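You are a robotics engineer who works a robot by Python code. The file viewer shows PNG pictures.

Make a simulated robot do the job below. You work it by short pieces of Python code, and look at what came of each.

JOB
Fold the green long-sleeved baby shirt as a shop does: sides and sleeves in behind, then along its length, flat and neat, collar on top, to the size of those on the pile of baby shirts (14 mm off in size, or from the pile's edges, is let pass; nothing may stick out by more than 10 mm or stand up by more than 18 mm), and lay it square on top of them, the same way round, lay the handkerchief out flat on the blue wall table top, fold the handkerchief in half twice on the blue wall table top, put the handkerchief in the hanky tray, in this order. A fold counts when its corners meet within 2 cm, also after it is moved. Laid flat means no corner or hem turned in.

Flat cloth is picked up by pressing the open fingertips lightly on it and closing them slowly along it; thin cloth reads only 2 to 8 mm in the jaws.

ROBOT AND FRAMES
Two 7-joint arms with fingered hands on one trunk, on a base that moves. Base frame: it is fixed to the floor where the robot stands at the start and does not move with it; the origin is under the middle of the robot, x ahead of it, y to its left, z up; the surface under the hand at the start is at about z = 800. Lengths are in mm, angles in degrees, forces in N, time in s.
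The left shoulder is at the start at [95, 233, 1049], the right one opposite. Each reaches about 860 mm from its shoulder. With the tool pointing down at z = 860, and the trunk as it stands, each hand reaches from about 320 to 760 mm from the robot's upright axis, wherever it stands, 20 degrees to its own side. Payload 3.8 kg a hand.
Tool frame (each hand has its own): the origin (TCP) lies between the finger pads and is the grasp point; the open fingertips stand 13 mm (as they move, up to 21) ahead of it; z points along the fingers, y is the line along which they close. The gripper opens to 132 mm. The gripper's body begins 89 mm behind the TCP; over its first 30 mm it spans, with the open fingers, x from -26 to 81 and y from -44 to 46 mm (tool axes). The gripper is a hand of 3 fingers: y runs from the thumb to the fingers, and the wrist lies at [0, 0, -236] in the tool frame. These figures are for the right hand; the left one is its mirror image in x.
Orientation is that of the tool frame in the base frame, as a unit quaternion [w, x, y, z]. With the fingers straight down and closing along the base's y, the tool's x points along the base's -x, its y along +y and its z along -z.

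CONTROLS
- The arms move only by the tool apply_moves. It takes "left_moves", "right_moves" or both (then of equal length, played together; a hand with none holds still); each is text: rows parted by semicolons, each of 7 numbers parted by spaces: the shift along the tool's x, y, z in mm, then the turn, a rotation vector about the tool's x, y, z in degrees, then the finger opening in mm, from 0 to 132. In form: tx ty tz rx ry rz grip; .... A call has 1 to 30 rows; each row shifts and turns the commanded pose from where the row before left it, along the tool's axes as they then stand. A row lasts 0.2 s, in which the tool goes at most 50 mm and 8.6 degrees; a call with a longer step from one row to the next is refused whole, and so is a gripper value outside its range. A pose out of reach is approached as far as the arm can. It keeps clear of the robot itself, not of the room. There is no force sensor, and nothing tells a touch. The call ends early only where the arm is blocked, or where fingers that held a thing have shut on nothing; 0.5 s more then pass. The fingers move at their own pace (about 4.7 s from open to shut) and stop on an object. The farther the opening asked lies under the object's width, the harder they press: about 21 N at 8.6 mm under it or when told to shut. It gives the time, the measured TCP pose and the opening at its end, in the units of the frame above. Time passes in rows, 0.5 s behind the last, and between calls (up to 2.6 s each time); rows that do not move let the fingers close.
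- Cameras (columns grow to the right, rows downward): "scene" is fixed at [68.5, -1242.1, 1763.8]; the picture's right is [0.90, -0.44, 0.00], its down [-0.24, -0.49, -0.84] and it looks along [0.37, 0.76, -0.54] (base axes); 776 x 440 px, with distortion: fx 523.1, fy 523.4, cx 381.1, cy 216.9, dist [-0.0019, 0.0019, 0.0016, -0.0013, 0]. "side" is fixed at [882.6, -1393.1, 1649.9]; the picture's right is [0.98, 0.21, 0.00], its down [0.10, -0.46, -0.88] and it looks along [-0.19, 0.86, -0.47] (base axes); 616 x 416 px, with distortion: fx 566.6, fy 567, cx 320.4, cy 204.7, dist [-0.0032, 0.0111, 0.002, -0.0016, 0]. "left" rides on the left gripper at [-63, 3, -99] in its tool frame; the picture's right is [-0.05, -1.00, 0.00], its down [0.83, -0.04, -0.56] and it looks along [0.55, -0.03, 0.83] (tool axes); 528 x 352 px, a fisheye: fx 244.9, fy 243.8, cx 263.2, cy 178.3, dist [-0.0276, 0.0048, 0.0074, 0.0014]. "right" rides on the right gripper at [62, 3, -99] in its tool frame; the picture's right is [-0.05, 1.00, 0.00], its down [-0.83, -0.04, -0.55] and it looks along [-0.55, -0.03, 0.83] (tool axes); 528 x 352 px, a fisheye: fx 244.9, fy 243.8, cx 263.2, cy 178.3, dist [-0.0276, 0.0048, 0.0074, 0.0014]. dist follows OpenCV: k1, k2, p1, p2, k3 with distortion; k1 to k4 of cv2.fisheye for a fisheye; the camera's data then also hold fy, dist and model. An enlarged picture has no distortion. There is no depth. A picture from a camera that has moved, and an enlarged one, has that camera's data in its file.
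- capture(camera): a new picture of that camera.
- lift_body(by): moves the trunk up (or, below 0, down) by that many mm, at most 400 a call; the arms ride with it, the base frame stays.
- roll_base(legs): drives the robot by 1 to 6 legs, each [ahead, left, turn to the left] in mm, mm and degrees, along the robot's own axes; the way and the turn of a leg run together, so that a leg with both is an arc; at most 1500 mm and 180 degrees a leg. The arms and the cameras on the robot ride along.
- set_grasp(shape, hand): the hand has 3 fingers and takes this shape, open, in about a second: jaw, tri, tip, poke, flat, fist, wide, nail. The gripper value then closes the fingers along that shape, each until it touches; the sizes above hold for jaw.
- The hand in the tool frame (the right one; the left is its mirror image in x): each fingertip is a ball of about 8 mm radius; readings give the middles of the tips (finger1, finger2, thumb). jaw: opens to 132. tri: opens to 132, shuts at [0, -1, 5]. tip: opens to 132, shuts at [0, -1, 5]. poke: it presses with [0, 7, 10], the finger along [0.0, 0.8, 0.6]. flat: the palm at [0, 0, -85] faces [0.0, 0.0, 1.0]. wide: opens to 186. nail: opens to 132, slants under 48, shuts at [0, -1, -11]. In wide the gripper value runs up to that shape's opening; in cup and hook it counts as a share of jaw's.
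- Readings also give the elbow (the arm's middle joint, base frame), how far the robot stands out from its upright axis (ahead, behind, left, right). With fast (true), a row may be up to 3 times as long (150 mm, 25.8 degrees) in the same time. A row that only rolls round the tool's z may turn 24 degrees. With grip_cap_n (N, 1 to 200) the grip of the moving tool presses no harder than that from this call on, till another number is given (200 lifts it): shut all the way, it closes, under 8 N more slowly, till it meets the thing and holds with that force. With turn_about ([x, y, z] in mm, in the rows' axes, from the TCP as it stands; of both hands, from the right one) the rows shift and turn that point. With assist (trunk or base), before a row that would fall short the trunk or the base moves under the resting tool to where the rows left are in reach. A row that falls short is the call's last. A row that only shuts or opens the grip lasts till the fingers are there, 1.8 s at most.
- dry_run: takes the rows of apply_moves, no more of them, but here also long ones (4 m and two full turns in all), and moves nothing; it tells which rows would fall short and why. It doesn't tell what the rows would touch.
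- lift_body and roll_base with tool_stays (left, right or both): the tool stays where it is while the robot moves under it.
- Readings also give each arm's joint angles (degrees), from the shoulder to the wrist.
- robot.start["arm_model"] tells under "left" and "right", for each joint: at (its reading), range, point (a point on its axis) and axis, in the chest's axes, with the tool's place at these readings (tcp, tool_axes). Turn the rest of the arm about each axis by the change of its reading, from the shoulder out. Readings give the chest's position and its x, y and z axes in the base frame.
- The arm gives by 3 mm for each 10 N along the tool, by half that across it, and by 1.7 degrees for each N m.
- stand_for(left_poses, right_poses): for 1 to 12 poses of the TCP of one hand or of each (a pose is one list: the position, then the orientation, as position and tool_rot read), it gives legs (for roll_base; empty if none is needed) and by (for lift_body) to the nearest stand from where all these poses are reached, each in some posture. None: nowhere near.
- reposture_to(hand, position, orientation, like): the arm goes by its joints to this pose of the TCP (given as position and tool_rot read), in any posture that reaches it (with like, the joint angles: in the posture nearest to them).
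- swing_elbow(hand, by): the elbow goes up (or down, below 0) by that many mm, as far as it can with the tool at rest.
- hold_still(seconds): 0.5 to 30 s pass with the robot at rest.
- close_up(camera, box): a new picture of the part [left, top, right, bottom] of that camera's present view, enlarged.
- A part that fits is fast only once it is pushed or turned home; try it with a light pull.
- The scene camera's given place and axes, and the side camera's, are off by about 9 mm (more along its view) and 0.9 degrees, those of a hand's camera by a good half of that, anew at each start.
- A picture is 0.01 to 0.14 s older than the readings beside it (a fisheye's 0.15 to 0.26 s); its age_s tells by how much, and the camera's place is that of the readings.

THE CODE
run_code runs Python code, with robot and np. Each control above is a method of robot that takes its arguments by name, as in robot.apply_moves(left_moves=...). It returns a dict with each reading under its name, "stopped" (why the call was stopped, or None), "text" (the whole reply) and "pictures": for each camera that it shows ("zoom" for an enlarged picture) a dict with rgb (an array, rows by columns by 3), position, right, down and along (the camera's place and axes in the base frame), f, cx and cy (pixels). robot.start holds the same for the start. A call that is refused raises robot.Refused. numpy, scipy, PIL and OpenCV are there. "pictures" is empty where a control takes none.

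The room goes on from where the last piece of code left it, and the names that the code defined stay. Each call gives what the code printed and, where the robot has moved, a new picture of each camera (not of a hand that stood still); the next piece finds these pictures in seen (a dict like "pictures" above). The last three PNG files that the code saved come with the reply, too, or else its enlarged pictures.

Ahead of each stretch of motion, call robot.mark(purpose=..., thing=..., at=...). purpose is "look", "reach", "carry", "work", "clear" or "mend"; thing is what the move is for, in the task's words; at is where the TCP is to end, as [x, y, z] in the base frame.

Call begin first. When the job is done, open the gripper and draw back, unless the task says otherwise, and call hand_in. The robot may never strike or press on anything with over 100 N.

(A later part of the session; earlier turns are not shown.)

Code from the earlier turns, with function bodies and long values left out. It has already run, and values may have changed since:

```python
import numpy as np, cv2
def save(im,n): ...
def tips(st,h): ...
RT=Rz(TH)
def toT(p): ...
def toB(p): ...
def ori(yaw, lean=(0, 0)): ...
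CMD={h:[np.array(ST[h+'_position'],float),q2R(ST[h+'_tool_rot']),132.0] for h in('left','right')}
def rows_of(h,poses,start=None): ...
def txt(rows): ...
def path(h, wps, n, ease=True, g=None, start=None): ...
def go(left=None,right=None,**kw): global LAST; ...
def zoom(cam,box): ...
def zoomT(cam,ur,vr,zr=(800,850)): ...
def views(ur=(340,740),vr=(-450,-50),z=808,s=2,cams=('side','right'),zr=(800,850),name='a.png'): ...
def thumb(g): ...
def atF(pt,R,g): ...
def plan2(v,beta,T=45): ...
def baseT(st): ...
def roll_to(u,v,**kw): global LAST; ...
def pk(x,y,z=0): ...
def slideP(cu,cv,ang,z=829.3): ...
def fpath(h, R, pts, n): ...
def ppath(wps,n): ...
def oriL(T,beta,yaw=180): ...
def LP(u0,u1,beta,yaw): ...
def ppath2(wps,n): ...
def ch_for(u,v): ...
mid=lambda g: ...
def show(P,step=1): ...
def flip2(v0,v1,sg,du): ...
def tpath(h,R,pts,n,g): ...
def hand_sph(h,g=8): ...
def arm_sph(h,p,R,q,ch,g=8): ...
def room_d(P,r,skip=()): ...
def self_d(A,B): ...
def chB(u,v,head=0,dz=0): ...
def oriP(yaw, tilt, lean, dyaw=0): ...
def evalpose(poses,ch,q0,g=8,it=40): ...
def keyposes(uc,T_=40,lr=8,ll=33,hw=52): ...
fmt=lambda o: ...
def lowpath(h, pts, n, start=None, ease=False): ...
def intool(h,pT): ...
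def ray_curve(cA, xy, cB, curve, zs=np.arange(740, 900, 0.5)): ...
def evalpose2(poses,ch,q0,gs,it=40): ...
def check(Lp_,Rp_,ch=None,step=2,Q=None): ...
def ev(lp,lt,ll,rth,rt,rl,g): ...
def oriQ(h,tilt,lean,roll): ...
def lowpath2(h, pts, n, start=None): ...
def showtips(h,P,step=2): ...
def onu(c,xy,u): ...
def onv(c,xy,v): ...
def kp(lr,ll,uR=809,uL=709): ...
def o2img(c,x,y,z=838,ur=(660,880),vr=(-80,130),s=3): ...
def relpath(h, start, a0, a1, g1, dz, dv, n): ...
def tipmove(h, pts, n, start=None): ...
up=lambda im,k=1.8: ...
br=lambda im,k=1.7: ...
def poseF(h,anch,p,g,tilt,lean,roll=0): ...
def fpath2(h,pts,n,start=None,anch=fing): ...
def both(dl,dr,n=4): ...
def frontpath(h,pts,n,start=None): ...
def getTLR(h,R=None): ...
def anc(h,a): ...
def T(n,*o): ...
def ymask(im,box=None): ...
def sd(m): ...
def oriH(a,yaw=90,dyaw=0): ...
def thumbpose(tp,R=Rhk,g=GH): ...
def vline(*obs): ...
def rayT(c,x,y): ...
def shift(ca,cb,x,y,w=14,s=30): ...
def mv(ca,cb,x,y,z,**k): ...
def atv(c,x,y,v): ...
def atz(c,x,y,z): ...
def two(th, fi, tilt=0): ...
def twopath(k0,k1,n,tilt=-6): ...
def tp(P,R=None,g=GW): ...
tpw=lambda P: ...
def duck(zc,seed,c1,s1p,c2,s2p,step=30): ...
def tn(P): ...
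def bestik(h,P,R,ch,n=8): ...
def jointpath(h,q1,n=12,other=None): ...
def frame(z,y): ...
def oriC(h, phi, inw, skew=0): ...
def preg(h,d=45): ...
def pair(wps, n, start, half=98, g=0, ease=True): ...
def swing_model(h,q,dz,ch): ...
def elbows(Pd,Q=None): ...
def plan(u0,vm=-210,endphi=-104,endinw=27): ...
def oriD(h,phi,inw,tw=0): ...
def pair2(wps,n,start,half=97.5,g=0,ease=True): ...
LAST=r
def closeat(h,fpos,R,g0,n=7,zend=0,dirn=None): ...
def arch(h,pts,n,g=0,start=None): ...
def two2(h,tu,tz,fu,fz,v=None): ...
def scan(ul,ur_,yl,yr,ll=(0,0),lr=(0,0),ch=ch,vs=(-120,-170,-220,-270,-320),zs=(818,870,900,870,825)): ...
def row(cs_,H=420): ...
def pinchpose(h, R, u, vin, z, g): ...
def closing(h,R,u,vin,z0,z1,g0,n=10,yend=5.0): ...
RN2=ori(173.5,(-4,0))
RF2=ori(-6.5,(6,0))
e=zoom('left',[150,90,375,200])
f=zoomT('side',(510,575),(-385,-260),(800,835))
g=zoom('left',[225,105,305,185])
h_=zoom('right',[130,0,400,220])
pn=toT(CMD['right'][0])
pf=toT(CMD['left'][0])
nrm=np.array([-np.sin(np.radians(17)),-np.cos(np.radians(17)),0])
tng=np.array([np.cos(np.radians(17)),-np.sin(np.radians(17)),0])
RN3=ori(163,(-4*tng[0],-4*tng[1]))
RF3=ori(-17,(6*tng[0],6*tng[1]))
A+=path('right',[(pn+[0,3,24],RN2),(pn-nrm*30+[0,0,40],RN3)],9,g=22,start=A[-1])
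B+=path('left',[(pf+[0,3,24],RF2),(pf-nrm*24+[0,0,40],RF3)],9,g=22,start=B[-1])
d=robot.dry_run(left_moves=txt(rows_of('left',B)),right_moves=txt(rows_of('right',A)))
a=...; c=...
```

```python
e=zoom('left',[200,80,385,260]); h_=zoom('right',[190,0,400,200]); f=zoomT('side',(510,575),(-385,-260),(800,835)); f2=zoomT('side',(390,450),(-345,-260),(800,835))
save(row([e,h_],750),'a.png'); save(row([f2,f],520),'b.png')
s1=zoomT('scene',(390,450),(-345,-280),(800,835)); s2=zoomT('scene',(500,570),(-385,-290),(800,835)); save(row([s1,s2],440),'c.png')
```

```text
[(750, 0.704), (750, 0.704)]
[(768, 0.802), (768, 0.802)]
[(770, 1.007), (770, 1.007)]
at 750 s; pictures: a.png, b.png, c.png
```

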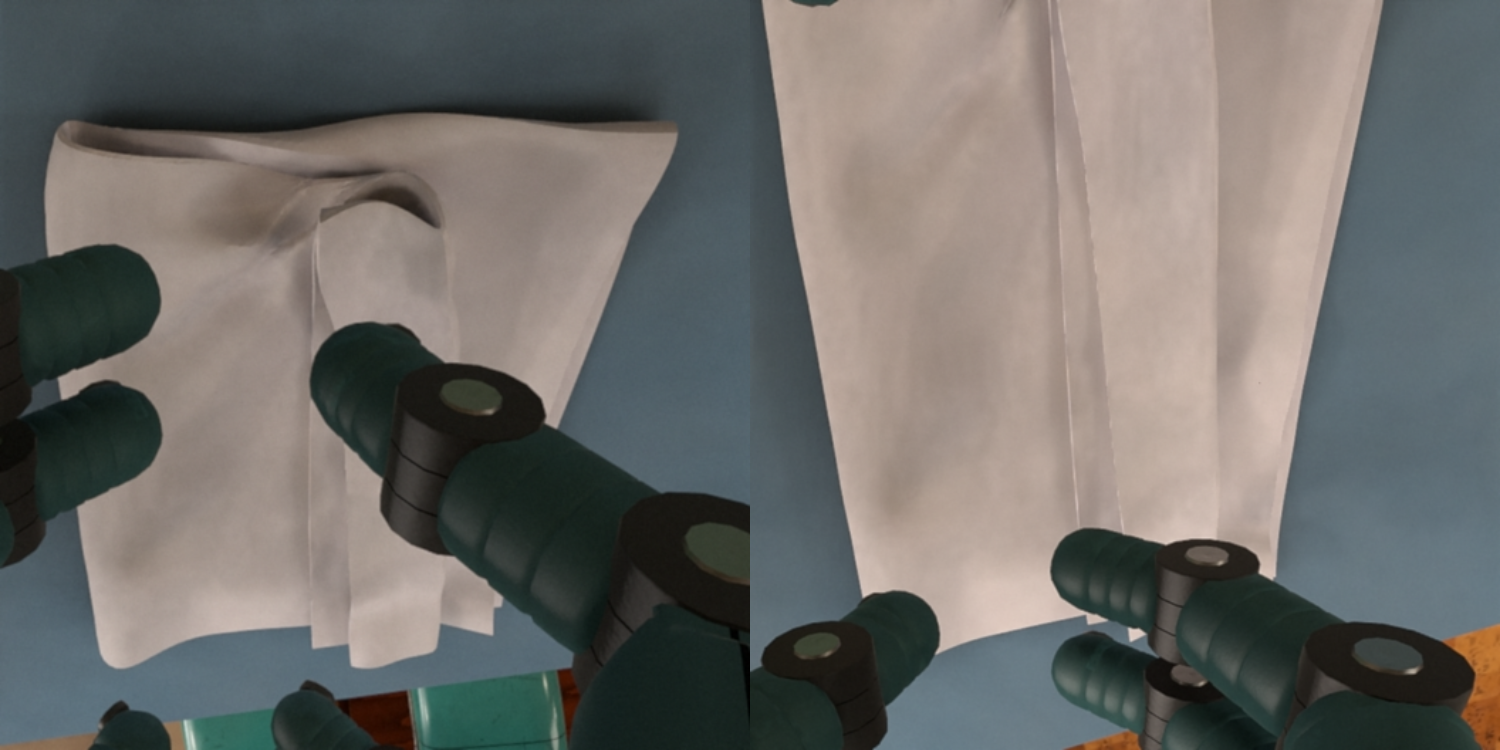

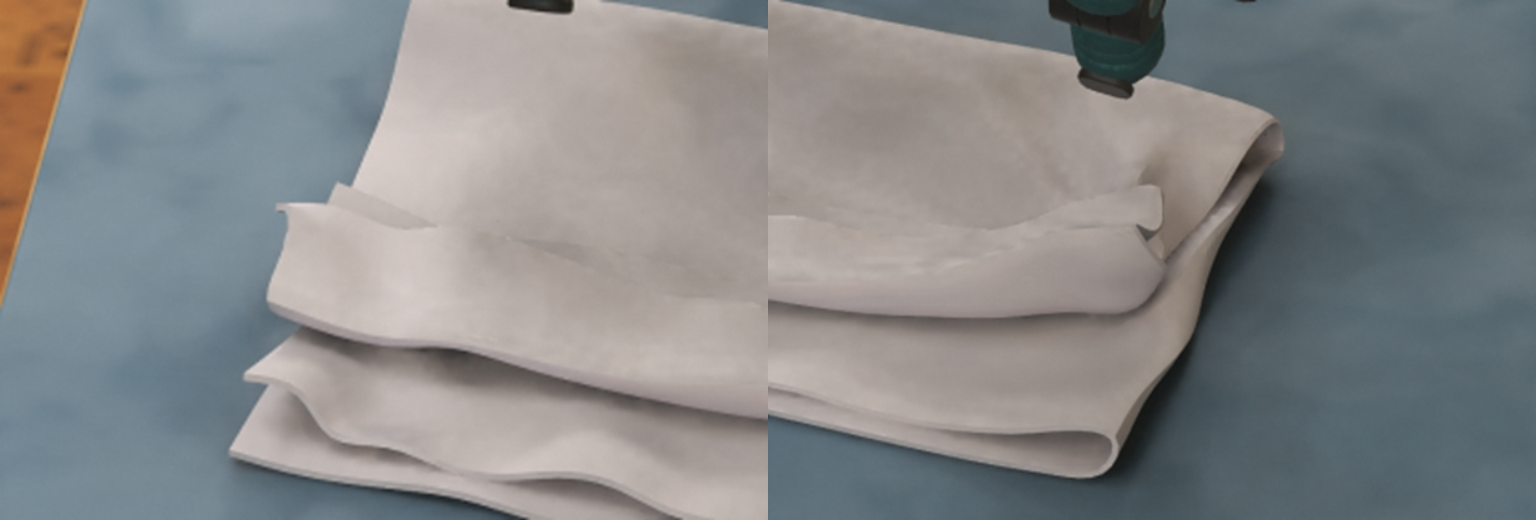

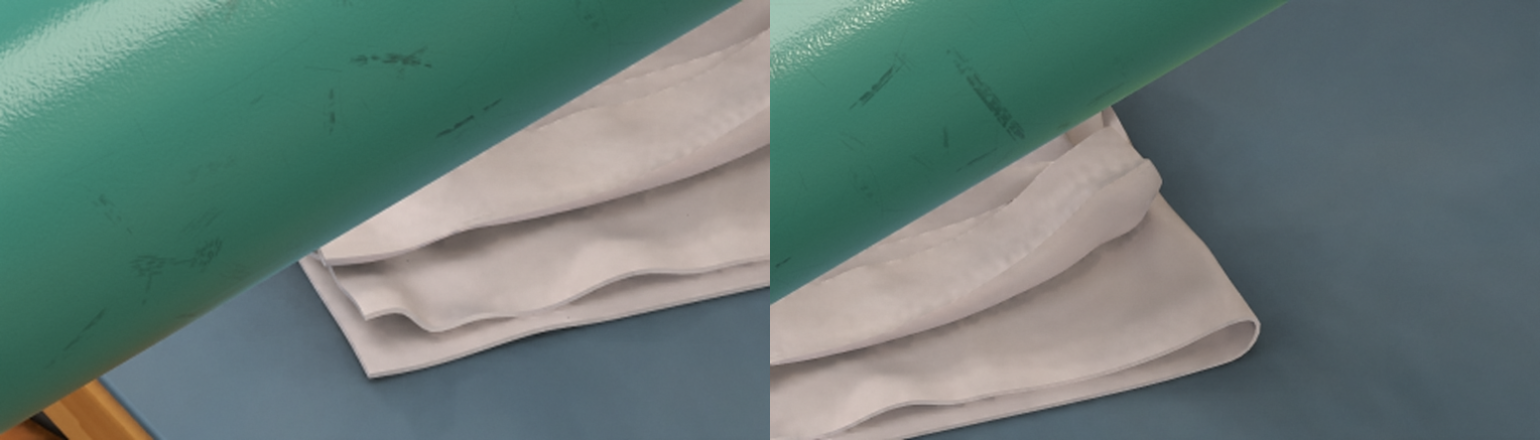

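```python
k=0.704;m=0.802
def PK(p):
    p=np.array(p); o=np.array([417,-225,0]); return np.round([(p-o)@tng,(p-o)@nrm,p[2]],1)
for nm,obs in (('A tip near',[(e,313*k,648*k),(f2,338*m,184*m),(h_,337*k,624*k)]),('B tip near',[(e,352*k,666*k),(f2,277*m,207*m),(h_,381*k,640*k)]),('crest near',[(e,438*k,655*k),(f2,268*m,297*m)]),
   ("B' corner",[(e,493*k,634*k),(f2,245*m,377*m),(s1,364*1.007,318*1.007)]),("A' corner",[(e,502*k,605*k),(f2,230*m,452*m),(s1,370*1.007,377*1.007)]),
   ('far hem',[(e,321*k,210*k),(f,380*m,186*m),(s2,340*1.007,127*1.007)]),('far crest',[(e,440*k,226*k),(f,370*m,228*m),(s2,378*1.007,160*1.007)]),('far outer bend',[(e,400*k,172*k),(f,398*m,265*m)]),
   ('far low corner',[(e,678*k,125*k),(f,349*m,447*m),(s2,490*1.007,328*1.007)]),('fold far',[(e,65*k,122*k),(f,512*m,130*m)])):
    p=T(nm,*obs); print('    packet (t,n,z)',PK(p) if p is not None else None)
print('fold near',PK(atz(e,105*k,660*k,815)),PK(atz(e,105*k,660*k,822)))
```

```text
A tip near [ 407.8 -283.5  817.3] [2.  0.9 2.1]
    packet (t,n,z) None
B tip near [ 400.  -293.4  819.5] [1.7 0.8 1.8]
    packet (t,n,z) None
crest near [ 402.9 -319.5  821.3] [0.2 0.2]
    packet (t,n,z) None
B' corner [ 400.6 -334.   816.5] [1.6 0.7 1.8]
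    packet (t,n,z) None
A' corner [ 398.6 -338.6  806. ] [1.7 0.7 1.7]
    packet (t,n,z) None
far hem [ 541.1 -312.3  825.7] [3.4 2.1 1.5]
    packet (t,n,z) None
far crest [ 538.  -331.8  830.4] [1.5 0.4 1.6]
    packet (t,n,z) None
far outer bend [ 544.2 -328.4  819.3] [0.7 0.7]
    packet (t,n,z) None
far low corner [ 536.7 -377.1  811.4] [1.4 0.6 1.4]
    packet (t,n,z) None
fold far [ 564.6 -272.9  813.7] [1.2 1.2]
    packet (t,n,z) None
fold near [ -3.2   0.9 815. ] [  7.2   2.4 822. ]
at 750 s; pictures: none, as the robot has not moved
```

```python
O=np.array([417,-225,0.])
def P2(t,n,z): return O+t*tng+n*nrm+np.array([0,0,z])
def twoP(h,t,npin,zpin,nsw,zsw,lean,t2=None):
    a=P2(t,npin,zpin); b=P2(t if t2 is None else t2,nsw,zsw)
    th,fi=(a,b) if h=='right' else (b,a)
    fi=fi+np.array([0,0,0.8]); d=fi-th; L=np.linalg.norm(d); y=d/L; g=max(0,L-17.3)
    z=-np.array([0,0,1.])*np.cos(np.radians(lean))-tng*np.sin(np.radians(lean)); z-=y*(y@z); z/=np.linalg.norm(z); x=np.cross(y,z)
    R=RT@np.c_[x,y,z]; return toB(th)-R@thumb(g),R,float(g)
sN=twoP('right',28,14,817.2,43.5,818.8,-4); sF=twoP('left',137,11,816.6,34,818.0,6)
print(toT(sN[0]),sN[2],toT(sF[0]),sF[2])
PR=path('right',[(toT(sN[0])+[0,0,18],sN[1]),(toT(sN[0]),sN[1])],10,g=np.r_[np.linspace(20,sN[2],4),[sN[2]]*6])
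PL=path('left',[(toT(sF[0])+[0,0,18],sF[1]),(toT(sF[0]),sF[1])],10,g=np.r_[np.linspace(18,sF[2],4),[sF[2]]*6])
Q=check(PL,PR,step=5)
d=robot.dry_run(left_moves=txt(rows_of('left',PL)),right_moves=txt(rows_of('right',PR))); print(d['text'][:60])
```

```text
[ 435.1 -260.6  822.6] 12.29746610775993 [ 542.  -286.3  821.9] 5.707824755939029
4 {'left': (0.0, 29, 'table', 29), 'right': (0.0, 33, 'table', 31), 'self': 11} [130, 33, -89, 74, -69, 86, -40] [134, 43, -89, 110, -78, 82, 20]
9 {'left': (0.0, 32, 'table', 5), 'right': (0.0, 34, 'table', 6), 'self': 11} [128, 33, -91, 74, -70, 83, -40] [132, 41, -91, 110, -81, 81, 21]
every row is in reach
left fingertips at the last pose, as n
at 750 s; pictures: scene, side
```

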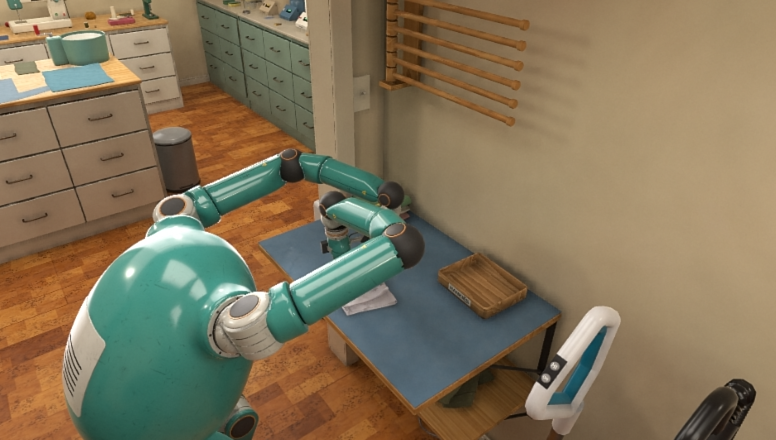

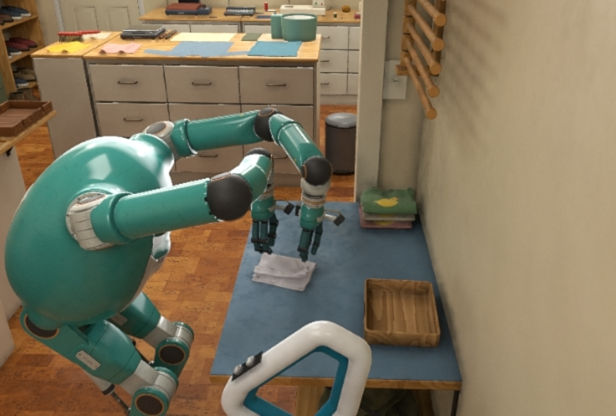

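```python
robot.mark(purpose='work',thing='handkerchief',at=[float(x) for x in sN[0]])
r=go(left=PL,right=PR,grip_cap_n=14)
def ptips():
    for h in ('left','right'): print(h,[PK(toT(p)) for p in tips(LAST,h)])
ptips()
def look3():
    global e,h_,c
    e=zoom('left',[170,80,410,290]); h_=zoom('right',[160,0,410,220]); c=zoomT('side',(385,580),(-390,-210),(800,850))
    save(row([e,h_],700),'a.png'); save(row([c],700),'b.png')
look3()
```

```text
t 752.4
left T [ 542.4 -285.3  821.7] err [ 0.4  0.9 -0.2] rot err 0.3 w 6.0 tips [[-12.5, 10.6, 4.5], [11.9, 11.4, 5.4], [-0.2, -11.8, 3.4]] tipz [815.7 817.3 818.6] q [127.4, 32.9, -89.4, 74.1, -71.6, 84.1, -39.5]
right T [ 435.3 -260.6  822.1] err [ 0.2  0.  -0.5] rot err 0.2 w 11.0 tips [[11.4, 13.5, 4.8], [-11.8, 14.3, 5.3], [-0.4, -15.6, 3.8]] tipz [819.2 817.1 817.1] q [132.9, 41.0, -92.5, 109.8, -80.3, 79.4, 20.7]
left [array([149.5,  10.5, 815.7]), array([125.2,   9.8, 817.3]), array([137.5,  32.9, 818.6])]
right [array([ 39.6,  42.5, 819.2]), array([ 16.5,  43.4, 817.1]), array([ 27.8,  13.4, 817.1])]
[(700, 0.754), (700, 0.754)]
[(1034, 0.596)]
at 752 s; pictures: scene, right, left, side, a.png, b.png
```

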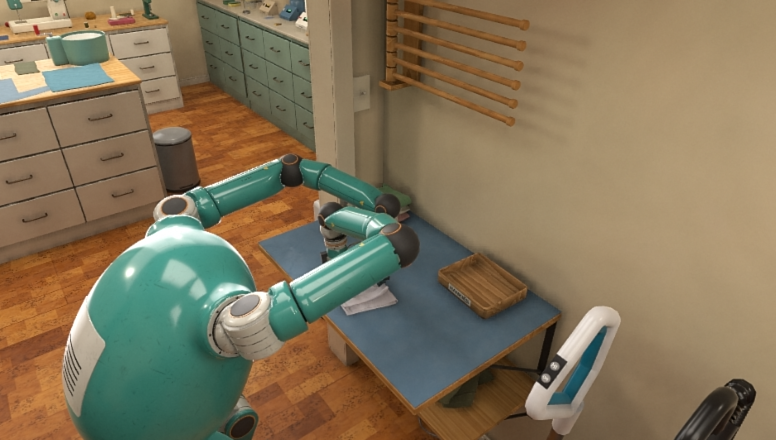

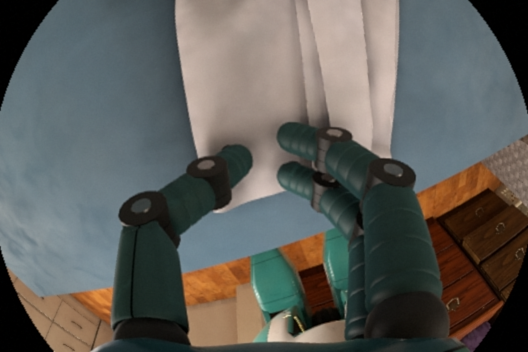

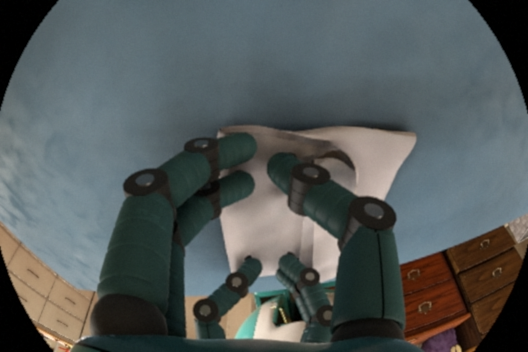

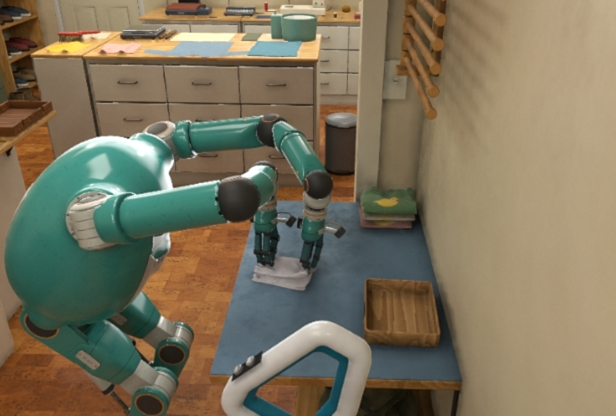

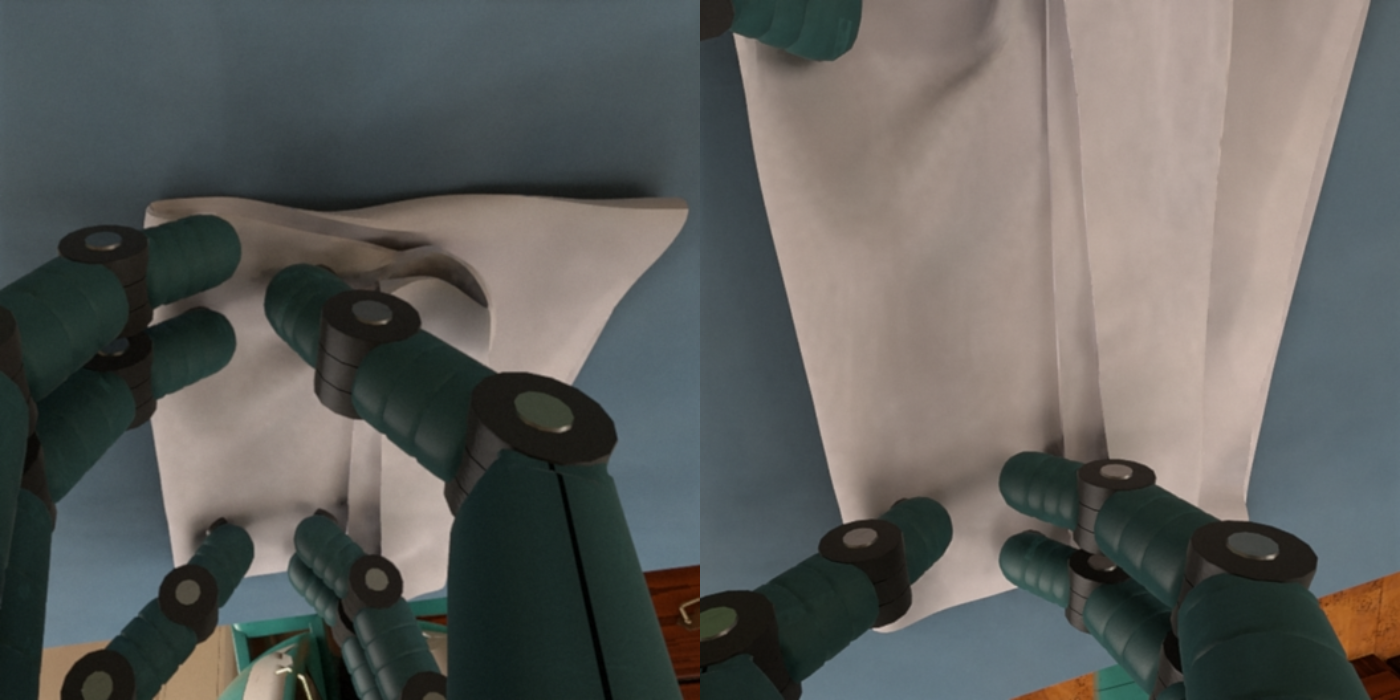

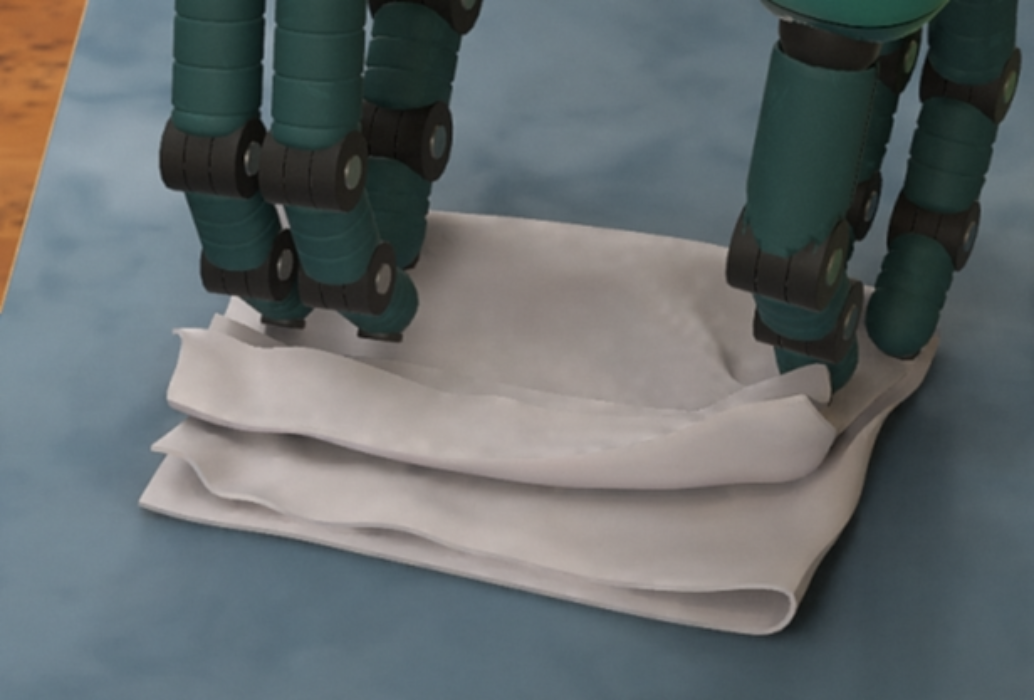

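```python
PR=[twoP('right',28,14,815.5,43.5,818.2,-4),twoP('right',28,14,814.6,43.5,818.0,-4)]+[twoP('right',28,14,814.6,n_,818.0,-4) for n_ in np.linspace(47.5,87.5,11)]
PL=[twoP('left',137,11,815.2,34,817.8,6),twoP('left',137,11,814.4,34,817.6,6)]+[twoP('left',137,11,814.4,n_,817.6,6) for n_ in np.linspace(38,78,11)]
r=go(left=PL,right=PR,grip_cap_n=14); ptips(); look3()
```

```text
t 755.5
left T [ 535.2 -306.5  821.2] err [-0.3  0.8  0.6] rot err 0.3 w 54.0 tips [[-12.2, 37.0, 4.9], [11.9, 32.3, 5.0], [-0.7, -36.6, 4.0]] tipz [813.8 816.5 818.3] q [127.5, 30.0, -88.7, 72.2, -71.3, 84.0, -38.6]
right T [ 428.6 -280.7  821.2] err [0.  1.  0.3] rot err 0.3 w 58.1 tips [[11.9, 33.3, 4.8], [-12.6, 34.4, 5.4], [-0.1, -41.0, 3.8]] tipz [819.  816.7 815.3] q [132.0, 45.6, -92.3, 115.1, -81.9, 78.0, 21.6]
left [array([148.4,   6.6, 813.8]), array([124.5,  11.2, 816.5]), array([137.2,  80.1, 818.3])]
right [array([ 39.6,  83.4, 819. ]), array([ 15.2,  84.5, 816.7]), array([ 27.7,   9.1, 815.3])]
[(700, 0.754), (700, 0.754)]
[(1034, 0.596)]
at 756 s; pictures: scene, right, left, side, a.png, b.png
```

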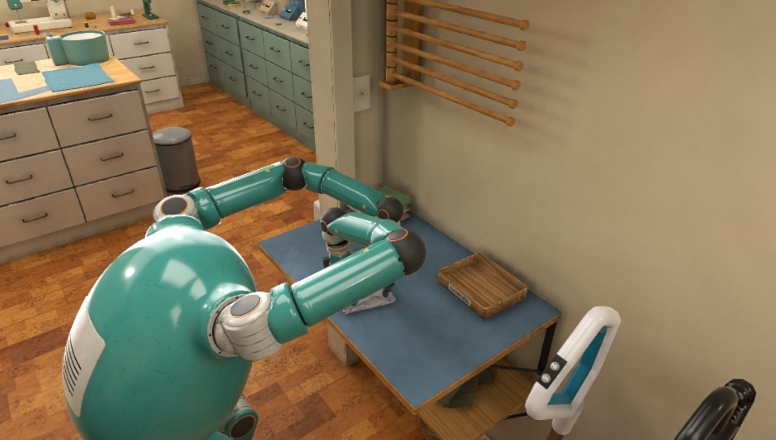

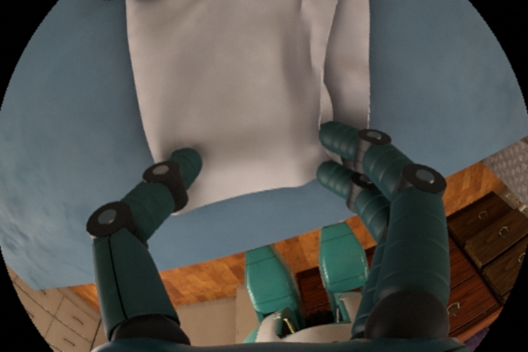

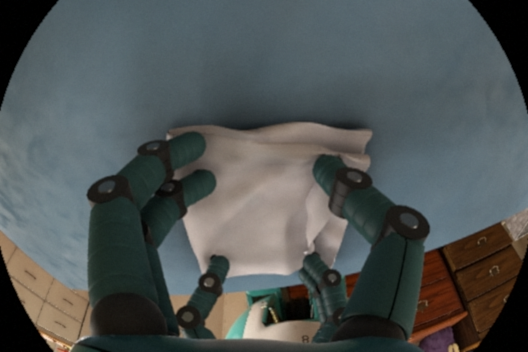

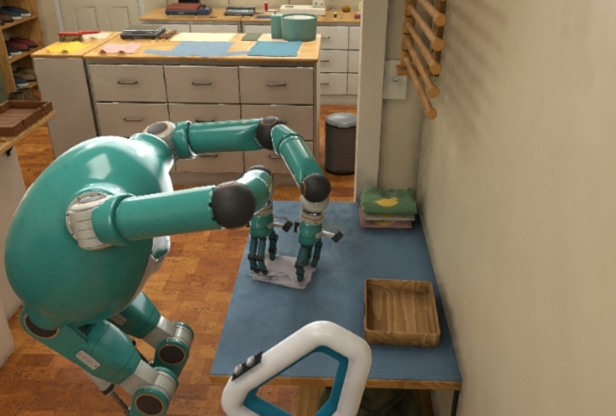

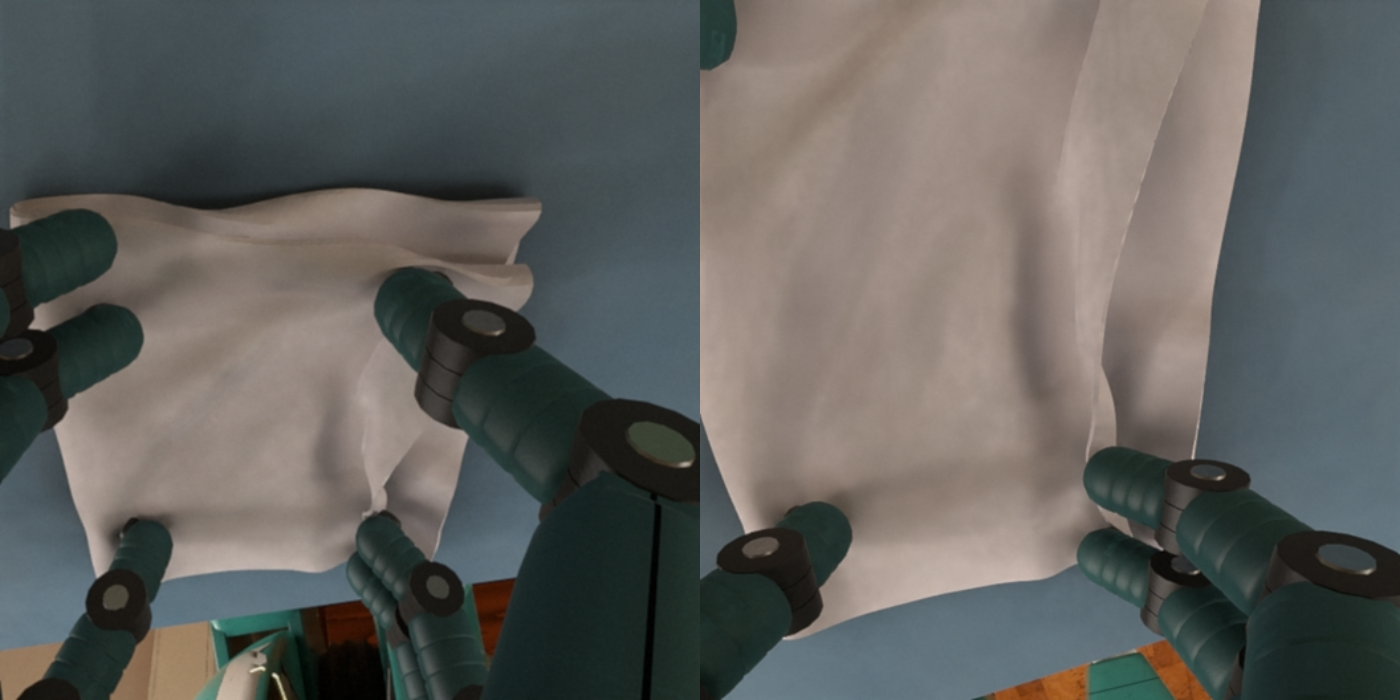

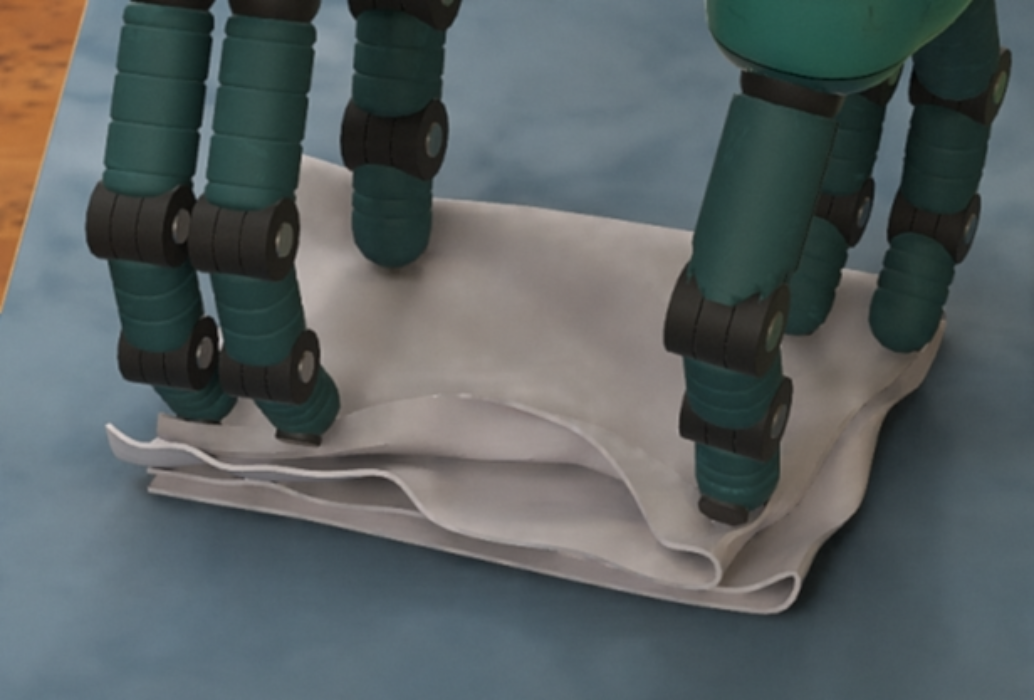

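```python
k=0.754;m=0.596
def TT(*obs):
    A_=np.zeros((3,3));b_=np.zeros(3); rs=[]
    for cc,x,y in obs:
        o,d=rayT(cc,x,y); d=d/np.linalg.norm(d); M=np.eye(3)-np.outer(d,d); A_+=M; b_+=M@o; rs.append((o,M))
    p=np.linalg.solve(A_,b_); return p,[round(float(np.linalg.norm(M@(p-o))),1) for o,M in rs]
for nm,obs in (('top far',[(e,528*k,268*k),(c,717*m,572*m)]),('low far',[(e,540*k,205*k),(c,798*m,588*m)])):
    p,res=TT(*obs); print(nm,p.round(1),PK(p),res)
for z in (812,818): print('B tip',z,PK(atz(c,108*m,425*m,z)))
print("A'",PK(atz(c,148*m,490*m,804)),"B'",PK(atz(c,148*m,468*m,810)))
f2=zoomT('side',(385,450),(-350,-280),(800,835)); s1=zoomT('scene',(385,450),(-350,-280),(800,835)); g4=zoom('right',[280,90,400,210])
save(row([f2,s1],440),'a.png'); save(g4['rgb'],'b.png')
```

```text
top far [ 523.1 -366.5  812.4] [142.8 104.3 812.4] [1.0, 1.0]
low far [ 539.  -368.8  811.3] [158.7 101.8 811.3] [0.0, 0.0]
B tip 812 [  1.6  96.6 812. ]
B tip 818 [  5.6 104.4 818. ]
A' [ 14.4 105.2 804. ] B' [ 14.9 105.6 810. ]
[(649, 0.948), (770, 1.007)]
at 756 s; pictures: a.png, b.png
```

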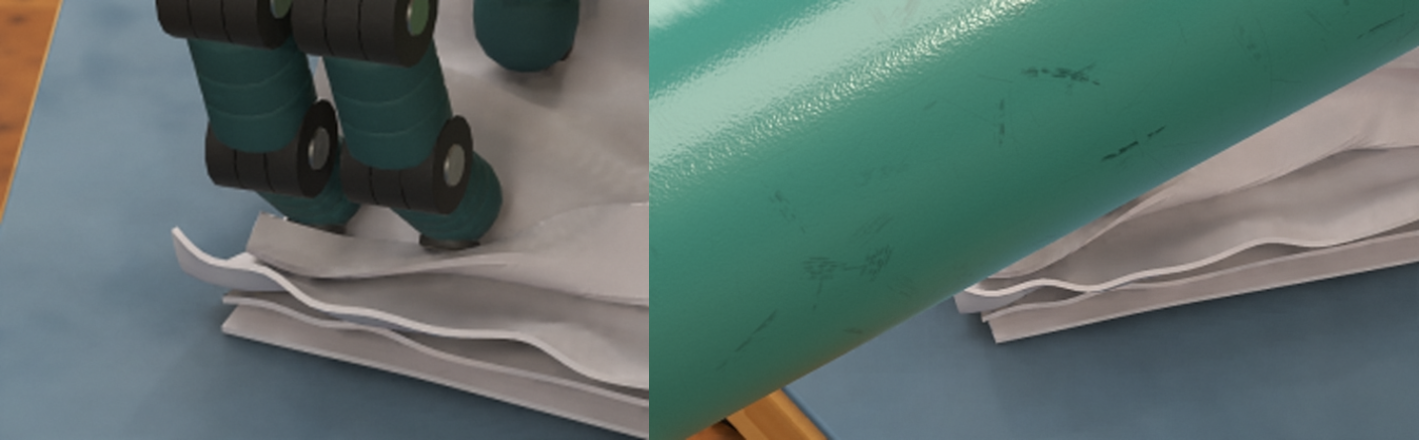

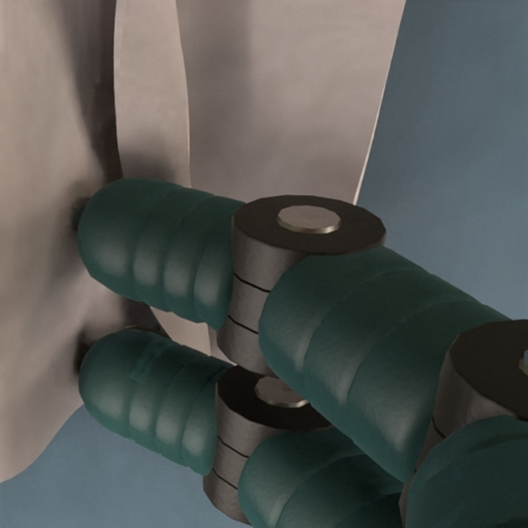

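```python
N=8
PR=[twoP('right',28,14,814.6,n_,z_,-4,t2=t_) for n_,z_,t_ in zip(np.linspace(91.5,119.5,N),np.linspace(817.9,816.6,N),np.linspace(28,31,N))]
PL=[twoP('left',137,11,814.4,n_,z_,6,t2=t_) for n_,z_,t_ in zip([81,84,87,90,93,96,96,96],[817.0,816.6,816.5,816.5,816.5,816.5,816.5,816.5],[138.5,140.5,142.5,144.5,146.5,148,149,149])]
Q=check(PL,PR,step=4)
r=go(left=PL,right=PR,grip_cap_n=14); ptips(); look3()
f2=zoomT('side',(380,445),(-355,-290),(800,835)); s1=zoomT('scene',(380,445),(-355,-290),(800,835)); save(row([f2,s1],440),'c.png')
```

```text
3 {'left': (0.0, 31, 'table', 3), 'right': (0.0, 27, 'table', 4), 'self': 14} [128, 28, -90, 71, -71, 84, -33] [131, 48, -91, 117, -83, 78, 21]
7 {'left': (0.0, 32, 'table', 3), 'right': (0.0, 25, 'table', 4), 'self': 17} [128, 28, -90, 70, -70, 83, -31] [129, 50, -90, 119, -84, 78, 20]
t 758.9
left T [ 538.6 -316.5  820. ] err [ 0.   1.2 -0. ] rot err 0.4 w 68.9 tips [[-12.0, 41.5, 4.3], [11.4, 40.8, 4.5], [0.7, -44.3, 4.1]] tipz [814.  816.3 816.5] q [128.1, 27.8, -89.3, 69.4, -71.0, 84.2, -31.3]
right T [ 425.6 -296.7  820. ] err [ 0.3  0.9 -0.2] rot err 0.1 w 88.1 tips [[12.0, 50.8, 5.2], [-12.4, 51.9, 5.2], [0.1, -53.0, 4.4]] tipz [817.  815.3 814.2] q [132.1, 49.7, -93.1, 119.0, -83.0, 75.9, 19.9]
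left [array([148.8,   9.3, 814. ]), array([125.8,  13.1, 816.3]), array([148. ,  96. , 816.5])]
right [array([ 43. , 116.6, 817. ]), array([ 18.7, 118.4, 815.3]), array([ 28.1,  13.2, 814.2])]
[(700, 0.754), (700, 0.754)]
[(1034, 0.596)]
[(649, 0.948), (770, 1.007)]
at 760 s; pictures: scene, right, left, side, a.png, b.png, c.png
```

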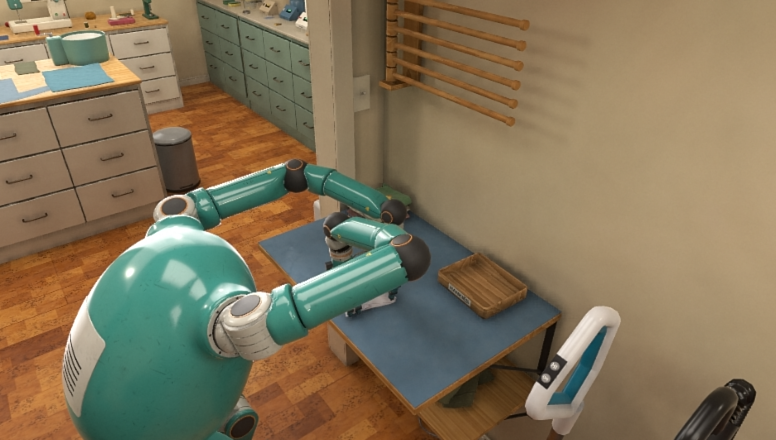

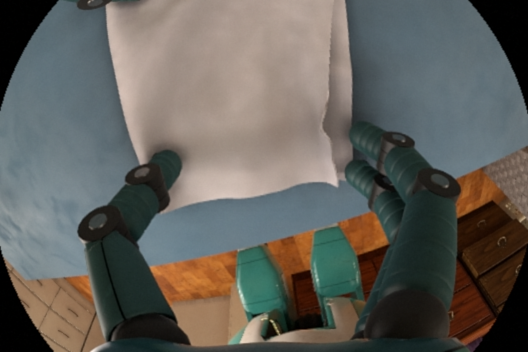

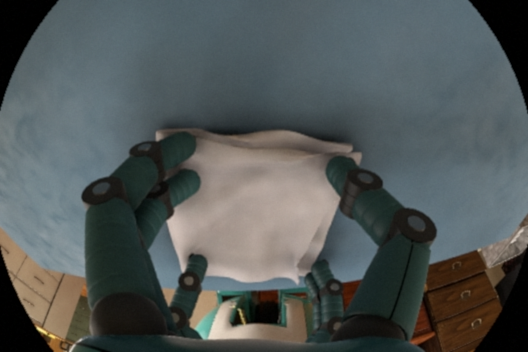

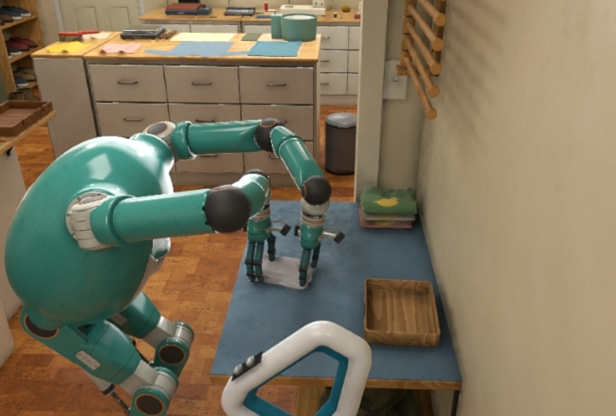

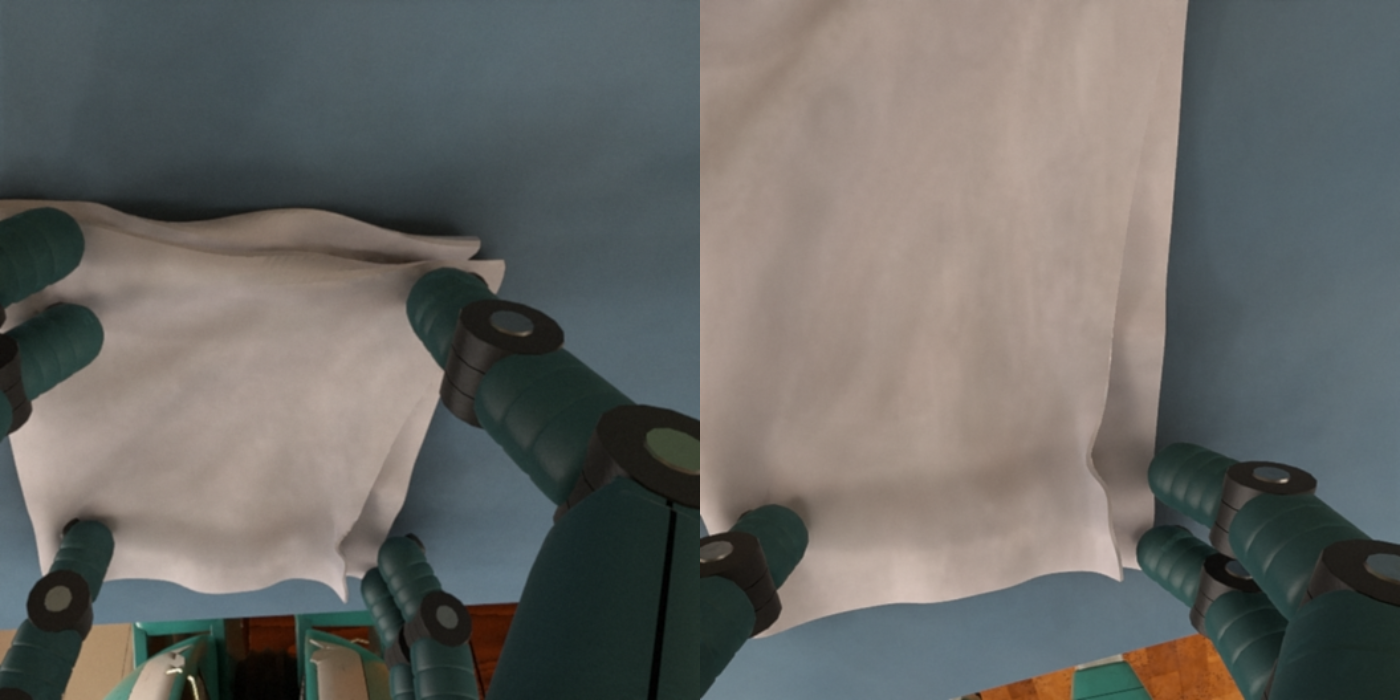

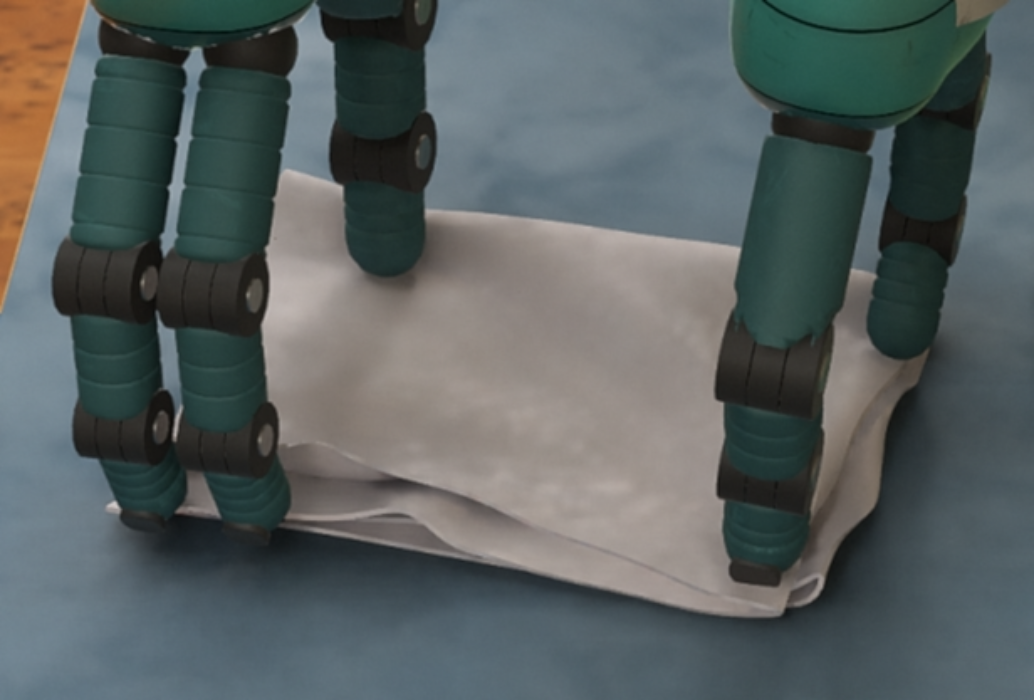

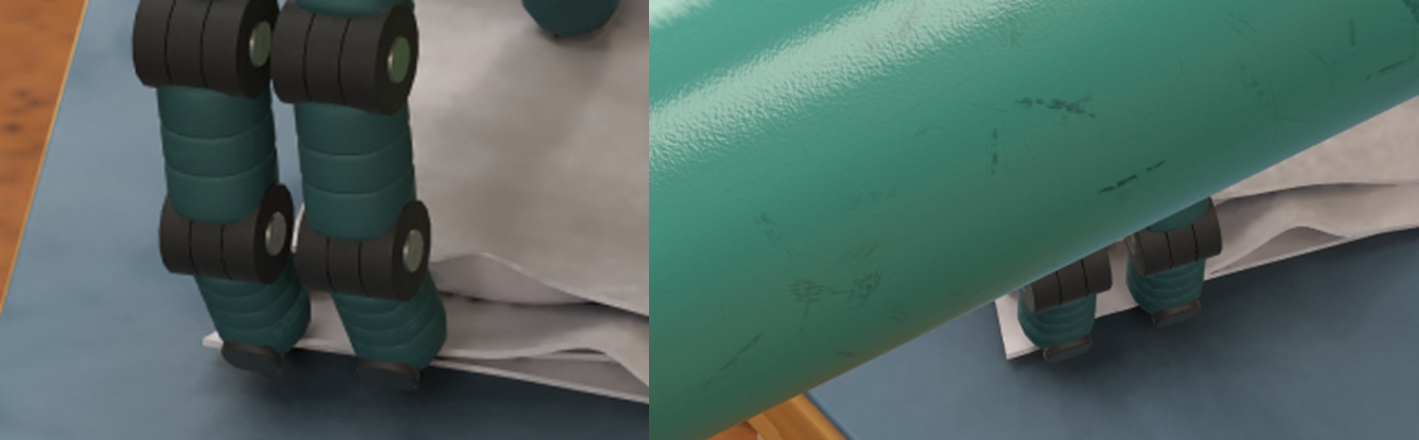

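```python
for nm,obs in (('A tip',[(e,346*k,602*k),(h_,422*k,579*k)]),('A base',[(e,315*k,580*k),(h_,370*k,572*k)]),('B tip',[(f2,204*0.948,341*0.948),(s1,359*1.007,357*1.007)]),('top far',[(e,503*k,262*k),(c,786*m,608*m)]),('low far',[(e,479*k,240*k),(c,822*m,585*m)])):
    p,res=TT(*obs); print(nm,p.round(1),PK(p),res)
g4=zoom('right',[290,110,390,210]); g5=zoom('left',[260,230,350,310]); save(row([g4,g5],600),'a.png')
g6=zoomT('scene',(490,570),(-390,-320),(800,835)); g7=zoomT('side',(490,570),(-390,-320),(800,835)); save(row([g6,g7],440),'b.png')
```

```text
A tip [ 397.7 -332.7  816.6] [ 13.  108.6 816.6] [1.5, 1.5]
A base [ 399.4 -321.   808.6] [ 11.2  96.9 808.6] [2.5, 2.5]
B tip [ 392.8 -340.3  806.3] [ 10.5 117.3 806.3] [0.0, 0.0]
top far [ 536.9 -372.   808.4] [157.7 105.5 808.4] [0.2, 0.2]
low far [ 544.  -365.6  809.7] [162.6  97.3 809.7] [0.3, 0.3]
[(600, 0.88), (600, 0.88)]
[(770, 1.007), (649, 0.948)]
at 760 s; pictures: a.png, b.png
```

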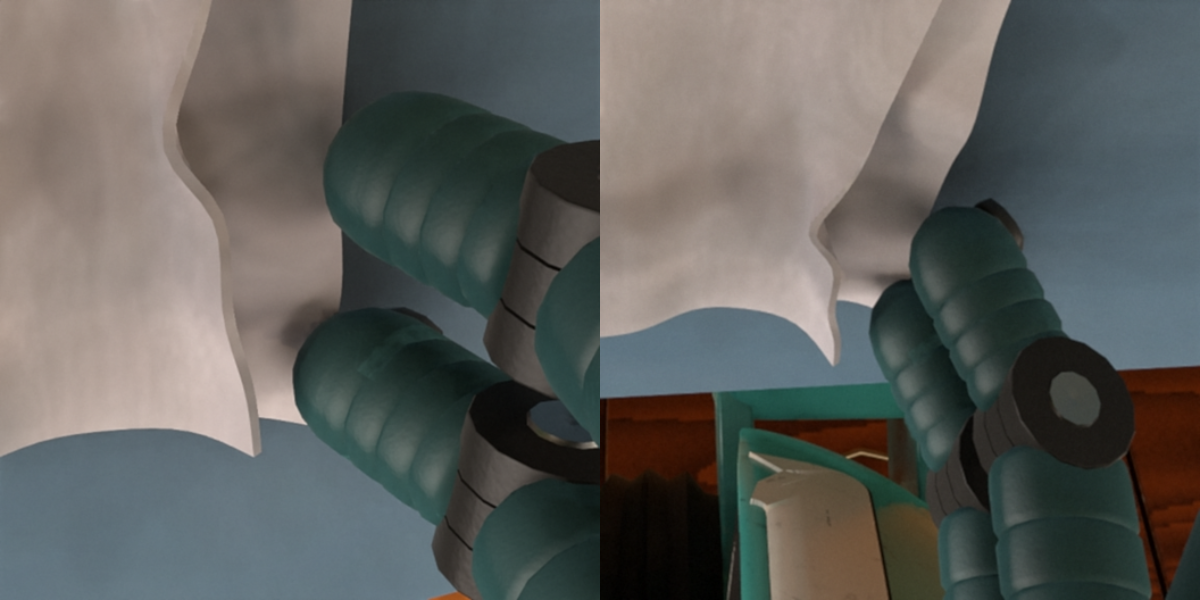

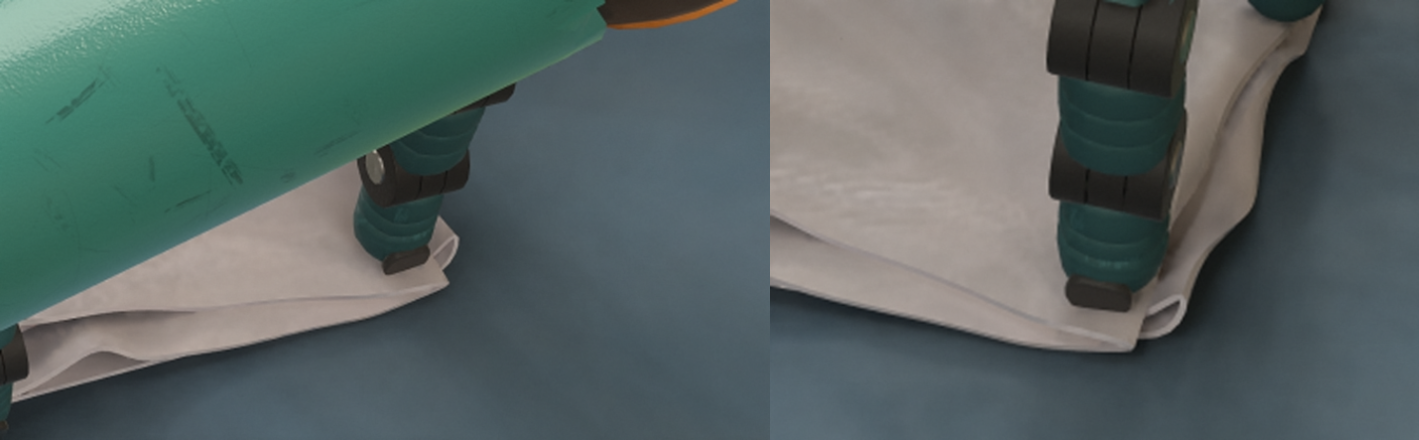

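```python
seq=[(14,817,119.5,821,31),(14,822,118,828,31),(14,826,113,832,30),(13,827,108,833,30),(12,827,103,833,29),(12,826,99,831,29),(12,822,98,826,29),(12,818,98,820,29),(12,815,98,816,29),(12,814.2,98,814.6,29),(12,814.2,102,814.4,29),(12,814.2,106,814.2,29),(12,814.2,106,814.2,29)]
PR=[twoP('right',24,a_,b_,c_,d_,-4,t2=t_) for a_,b_,c_,d_,t_ in seq]
PR[0]=twoP('right',28,*seq[0][:4],-4,t2=31); PR[1]=twoP('right',26,*seq[1][:4],-4,t2=31)
r=go(right=PR,grip_cap_n=14); ptips(); look3()
```

```text
t 763.2
right T [ 425.  -288.1  820. ] err [0.3 1.3 1.2] rot err 0.2 w 76.8 tips [[12.1, 47.4, 5.2], [-11.9, 45.4, 4.3], [-0.2, -48.3, 4.0]] tipz [816.  815.1 815.7] q [131.6, 48.9, -92.3, 118.9, -83.8, 75.5, 19.4]
left [array([148.7,   9.5, 813.9]), array([125.6,  11.8, 816.4]), array([148.1,  94.9, 816.8])]
right [array([ 41.1, 104.7, 816. ]), array([ 17. , 104. , 815.1]), array([ 23.6,   9.8, 815.7])]
[(700, 0.754), (700, 0.754)]
[(1034, 0.596)]
at 763 s; pictures: scene, right, side, a.png, b.png
```

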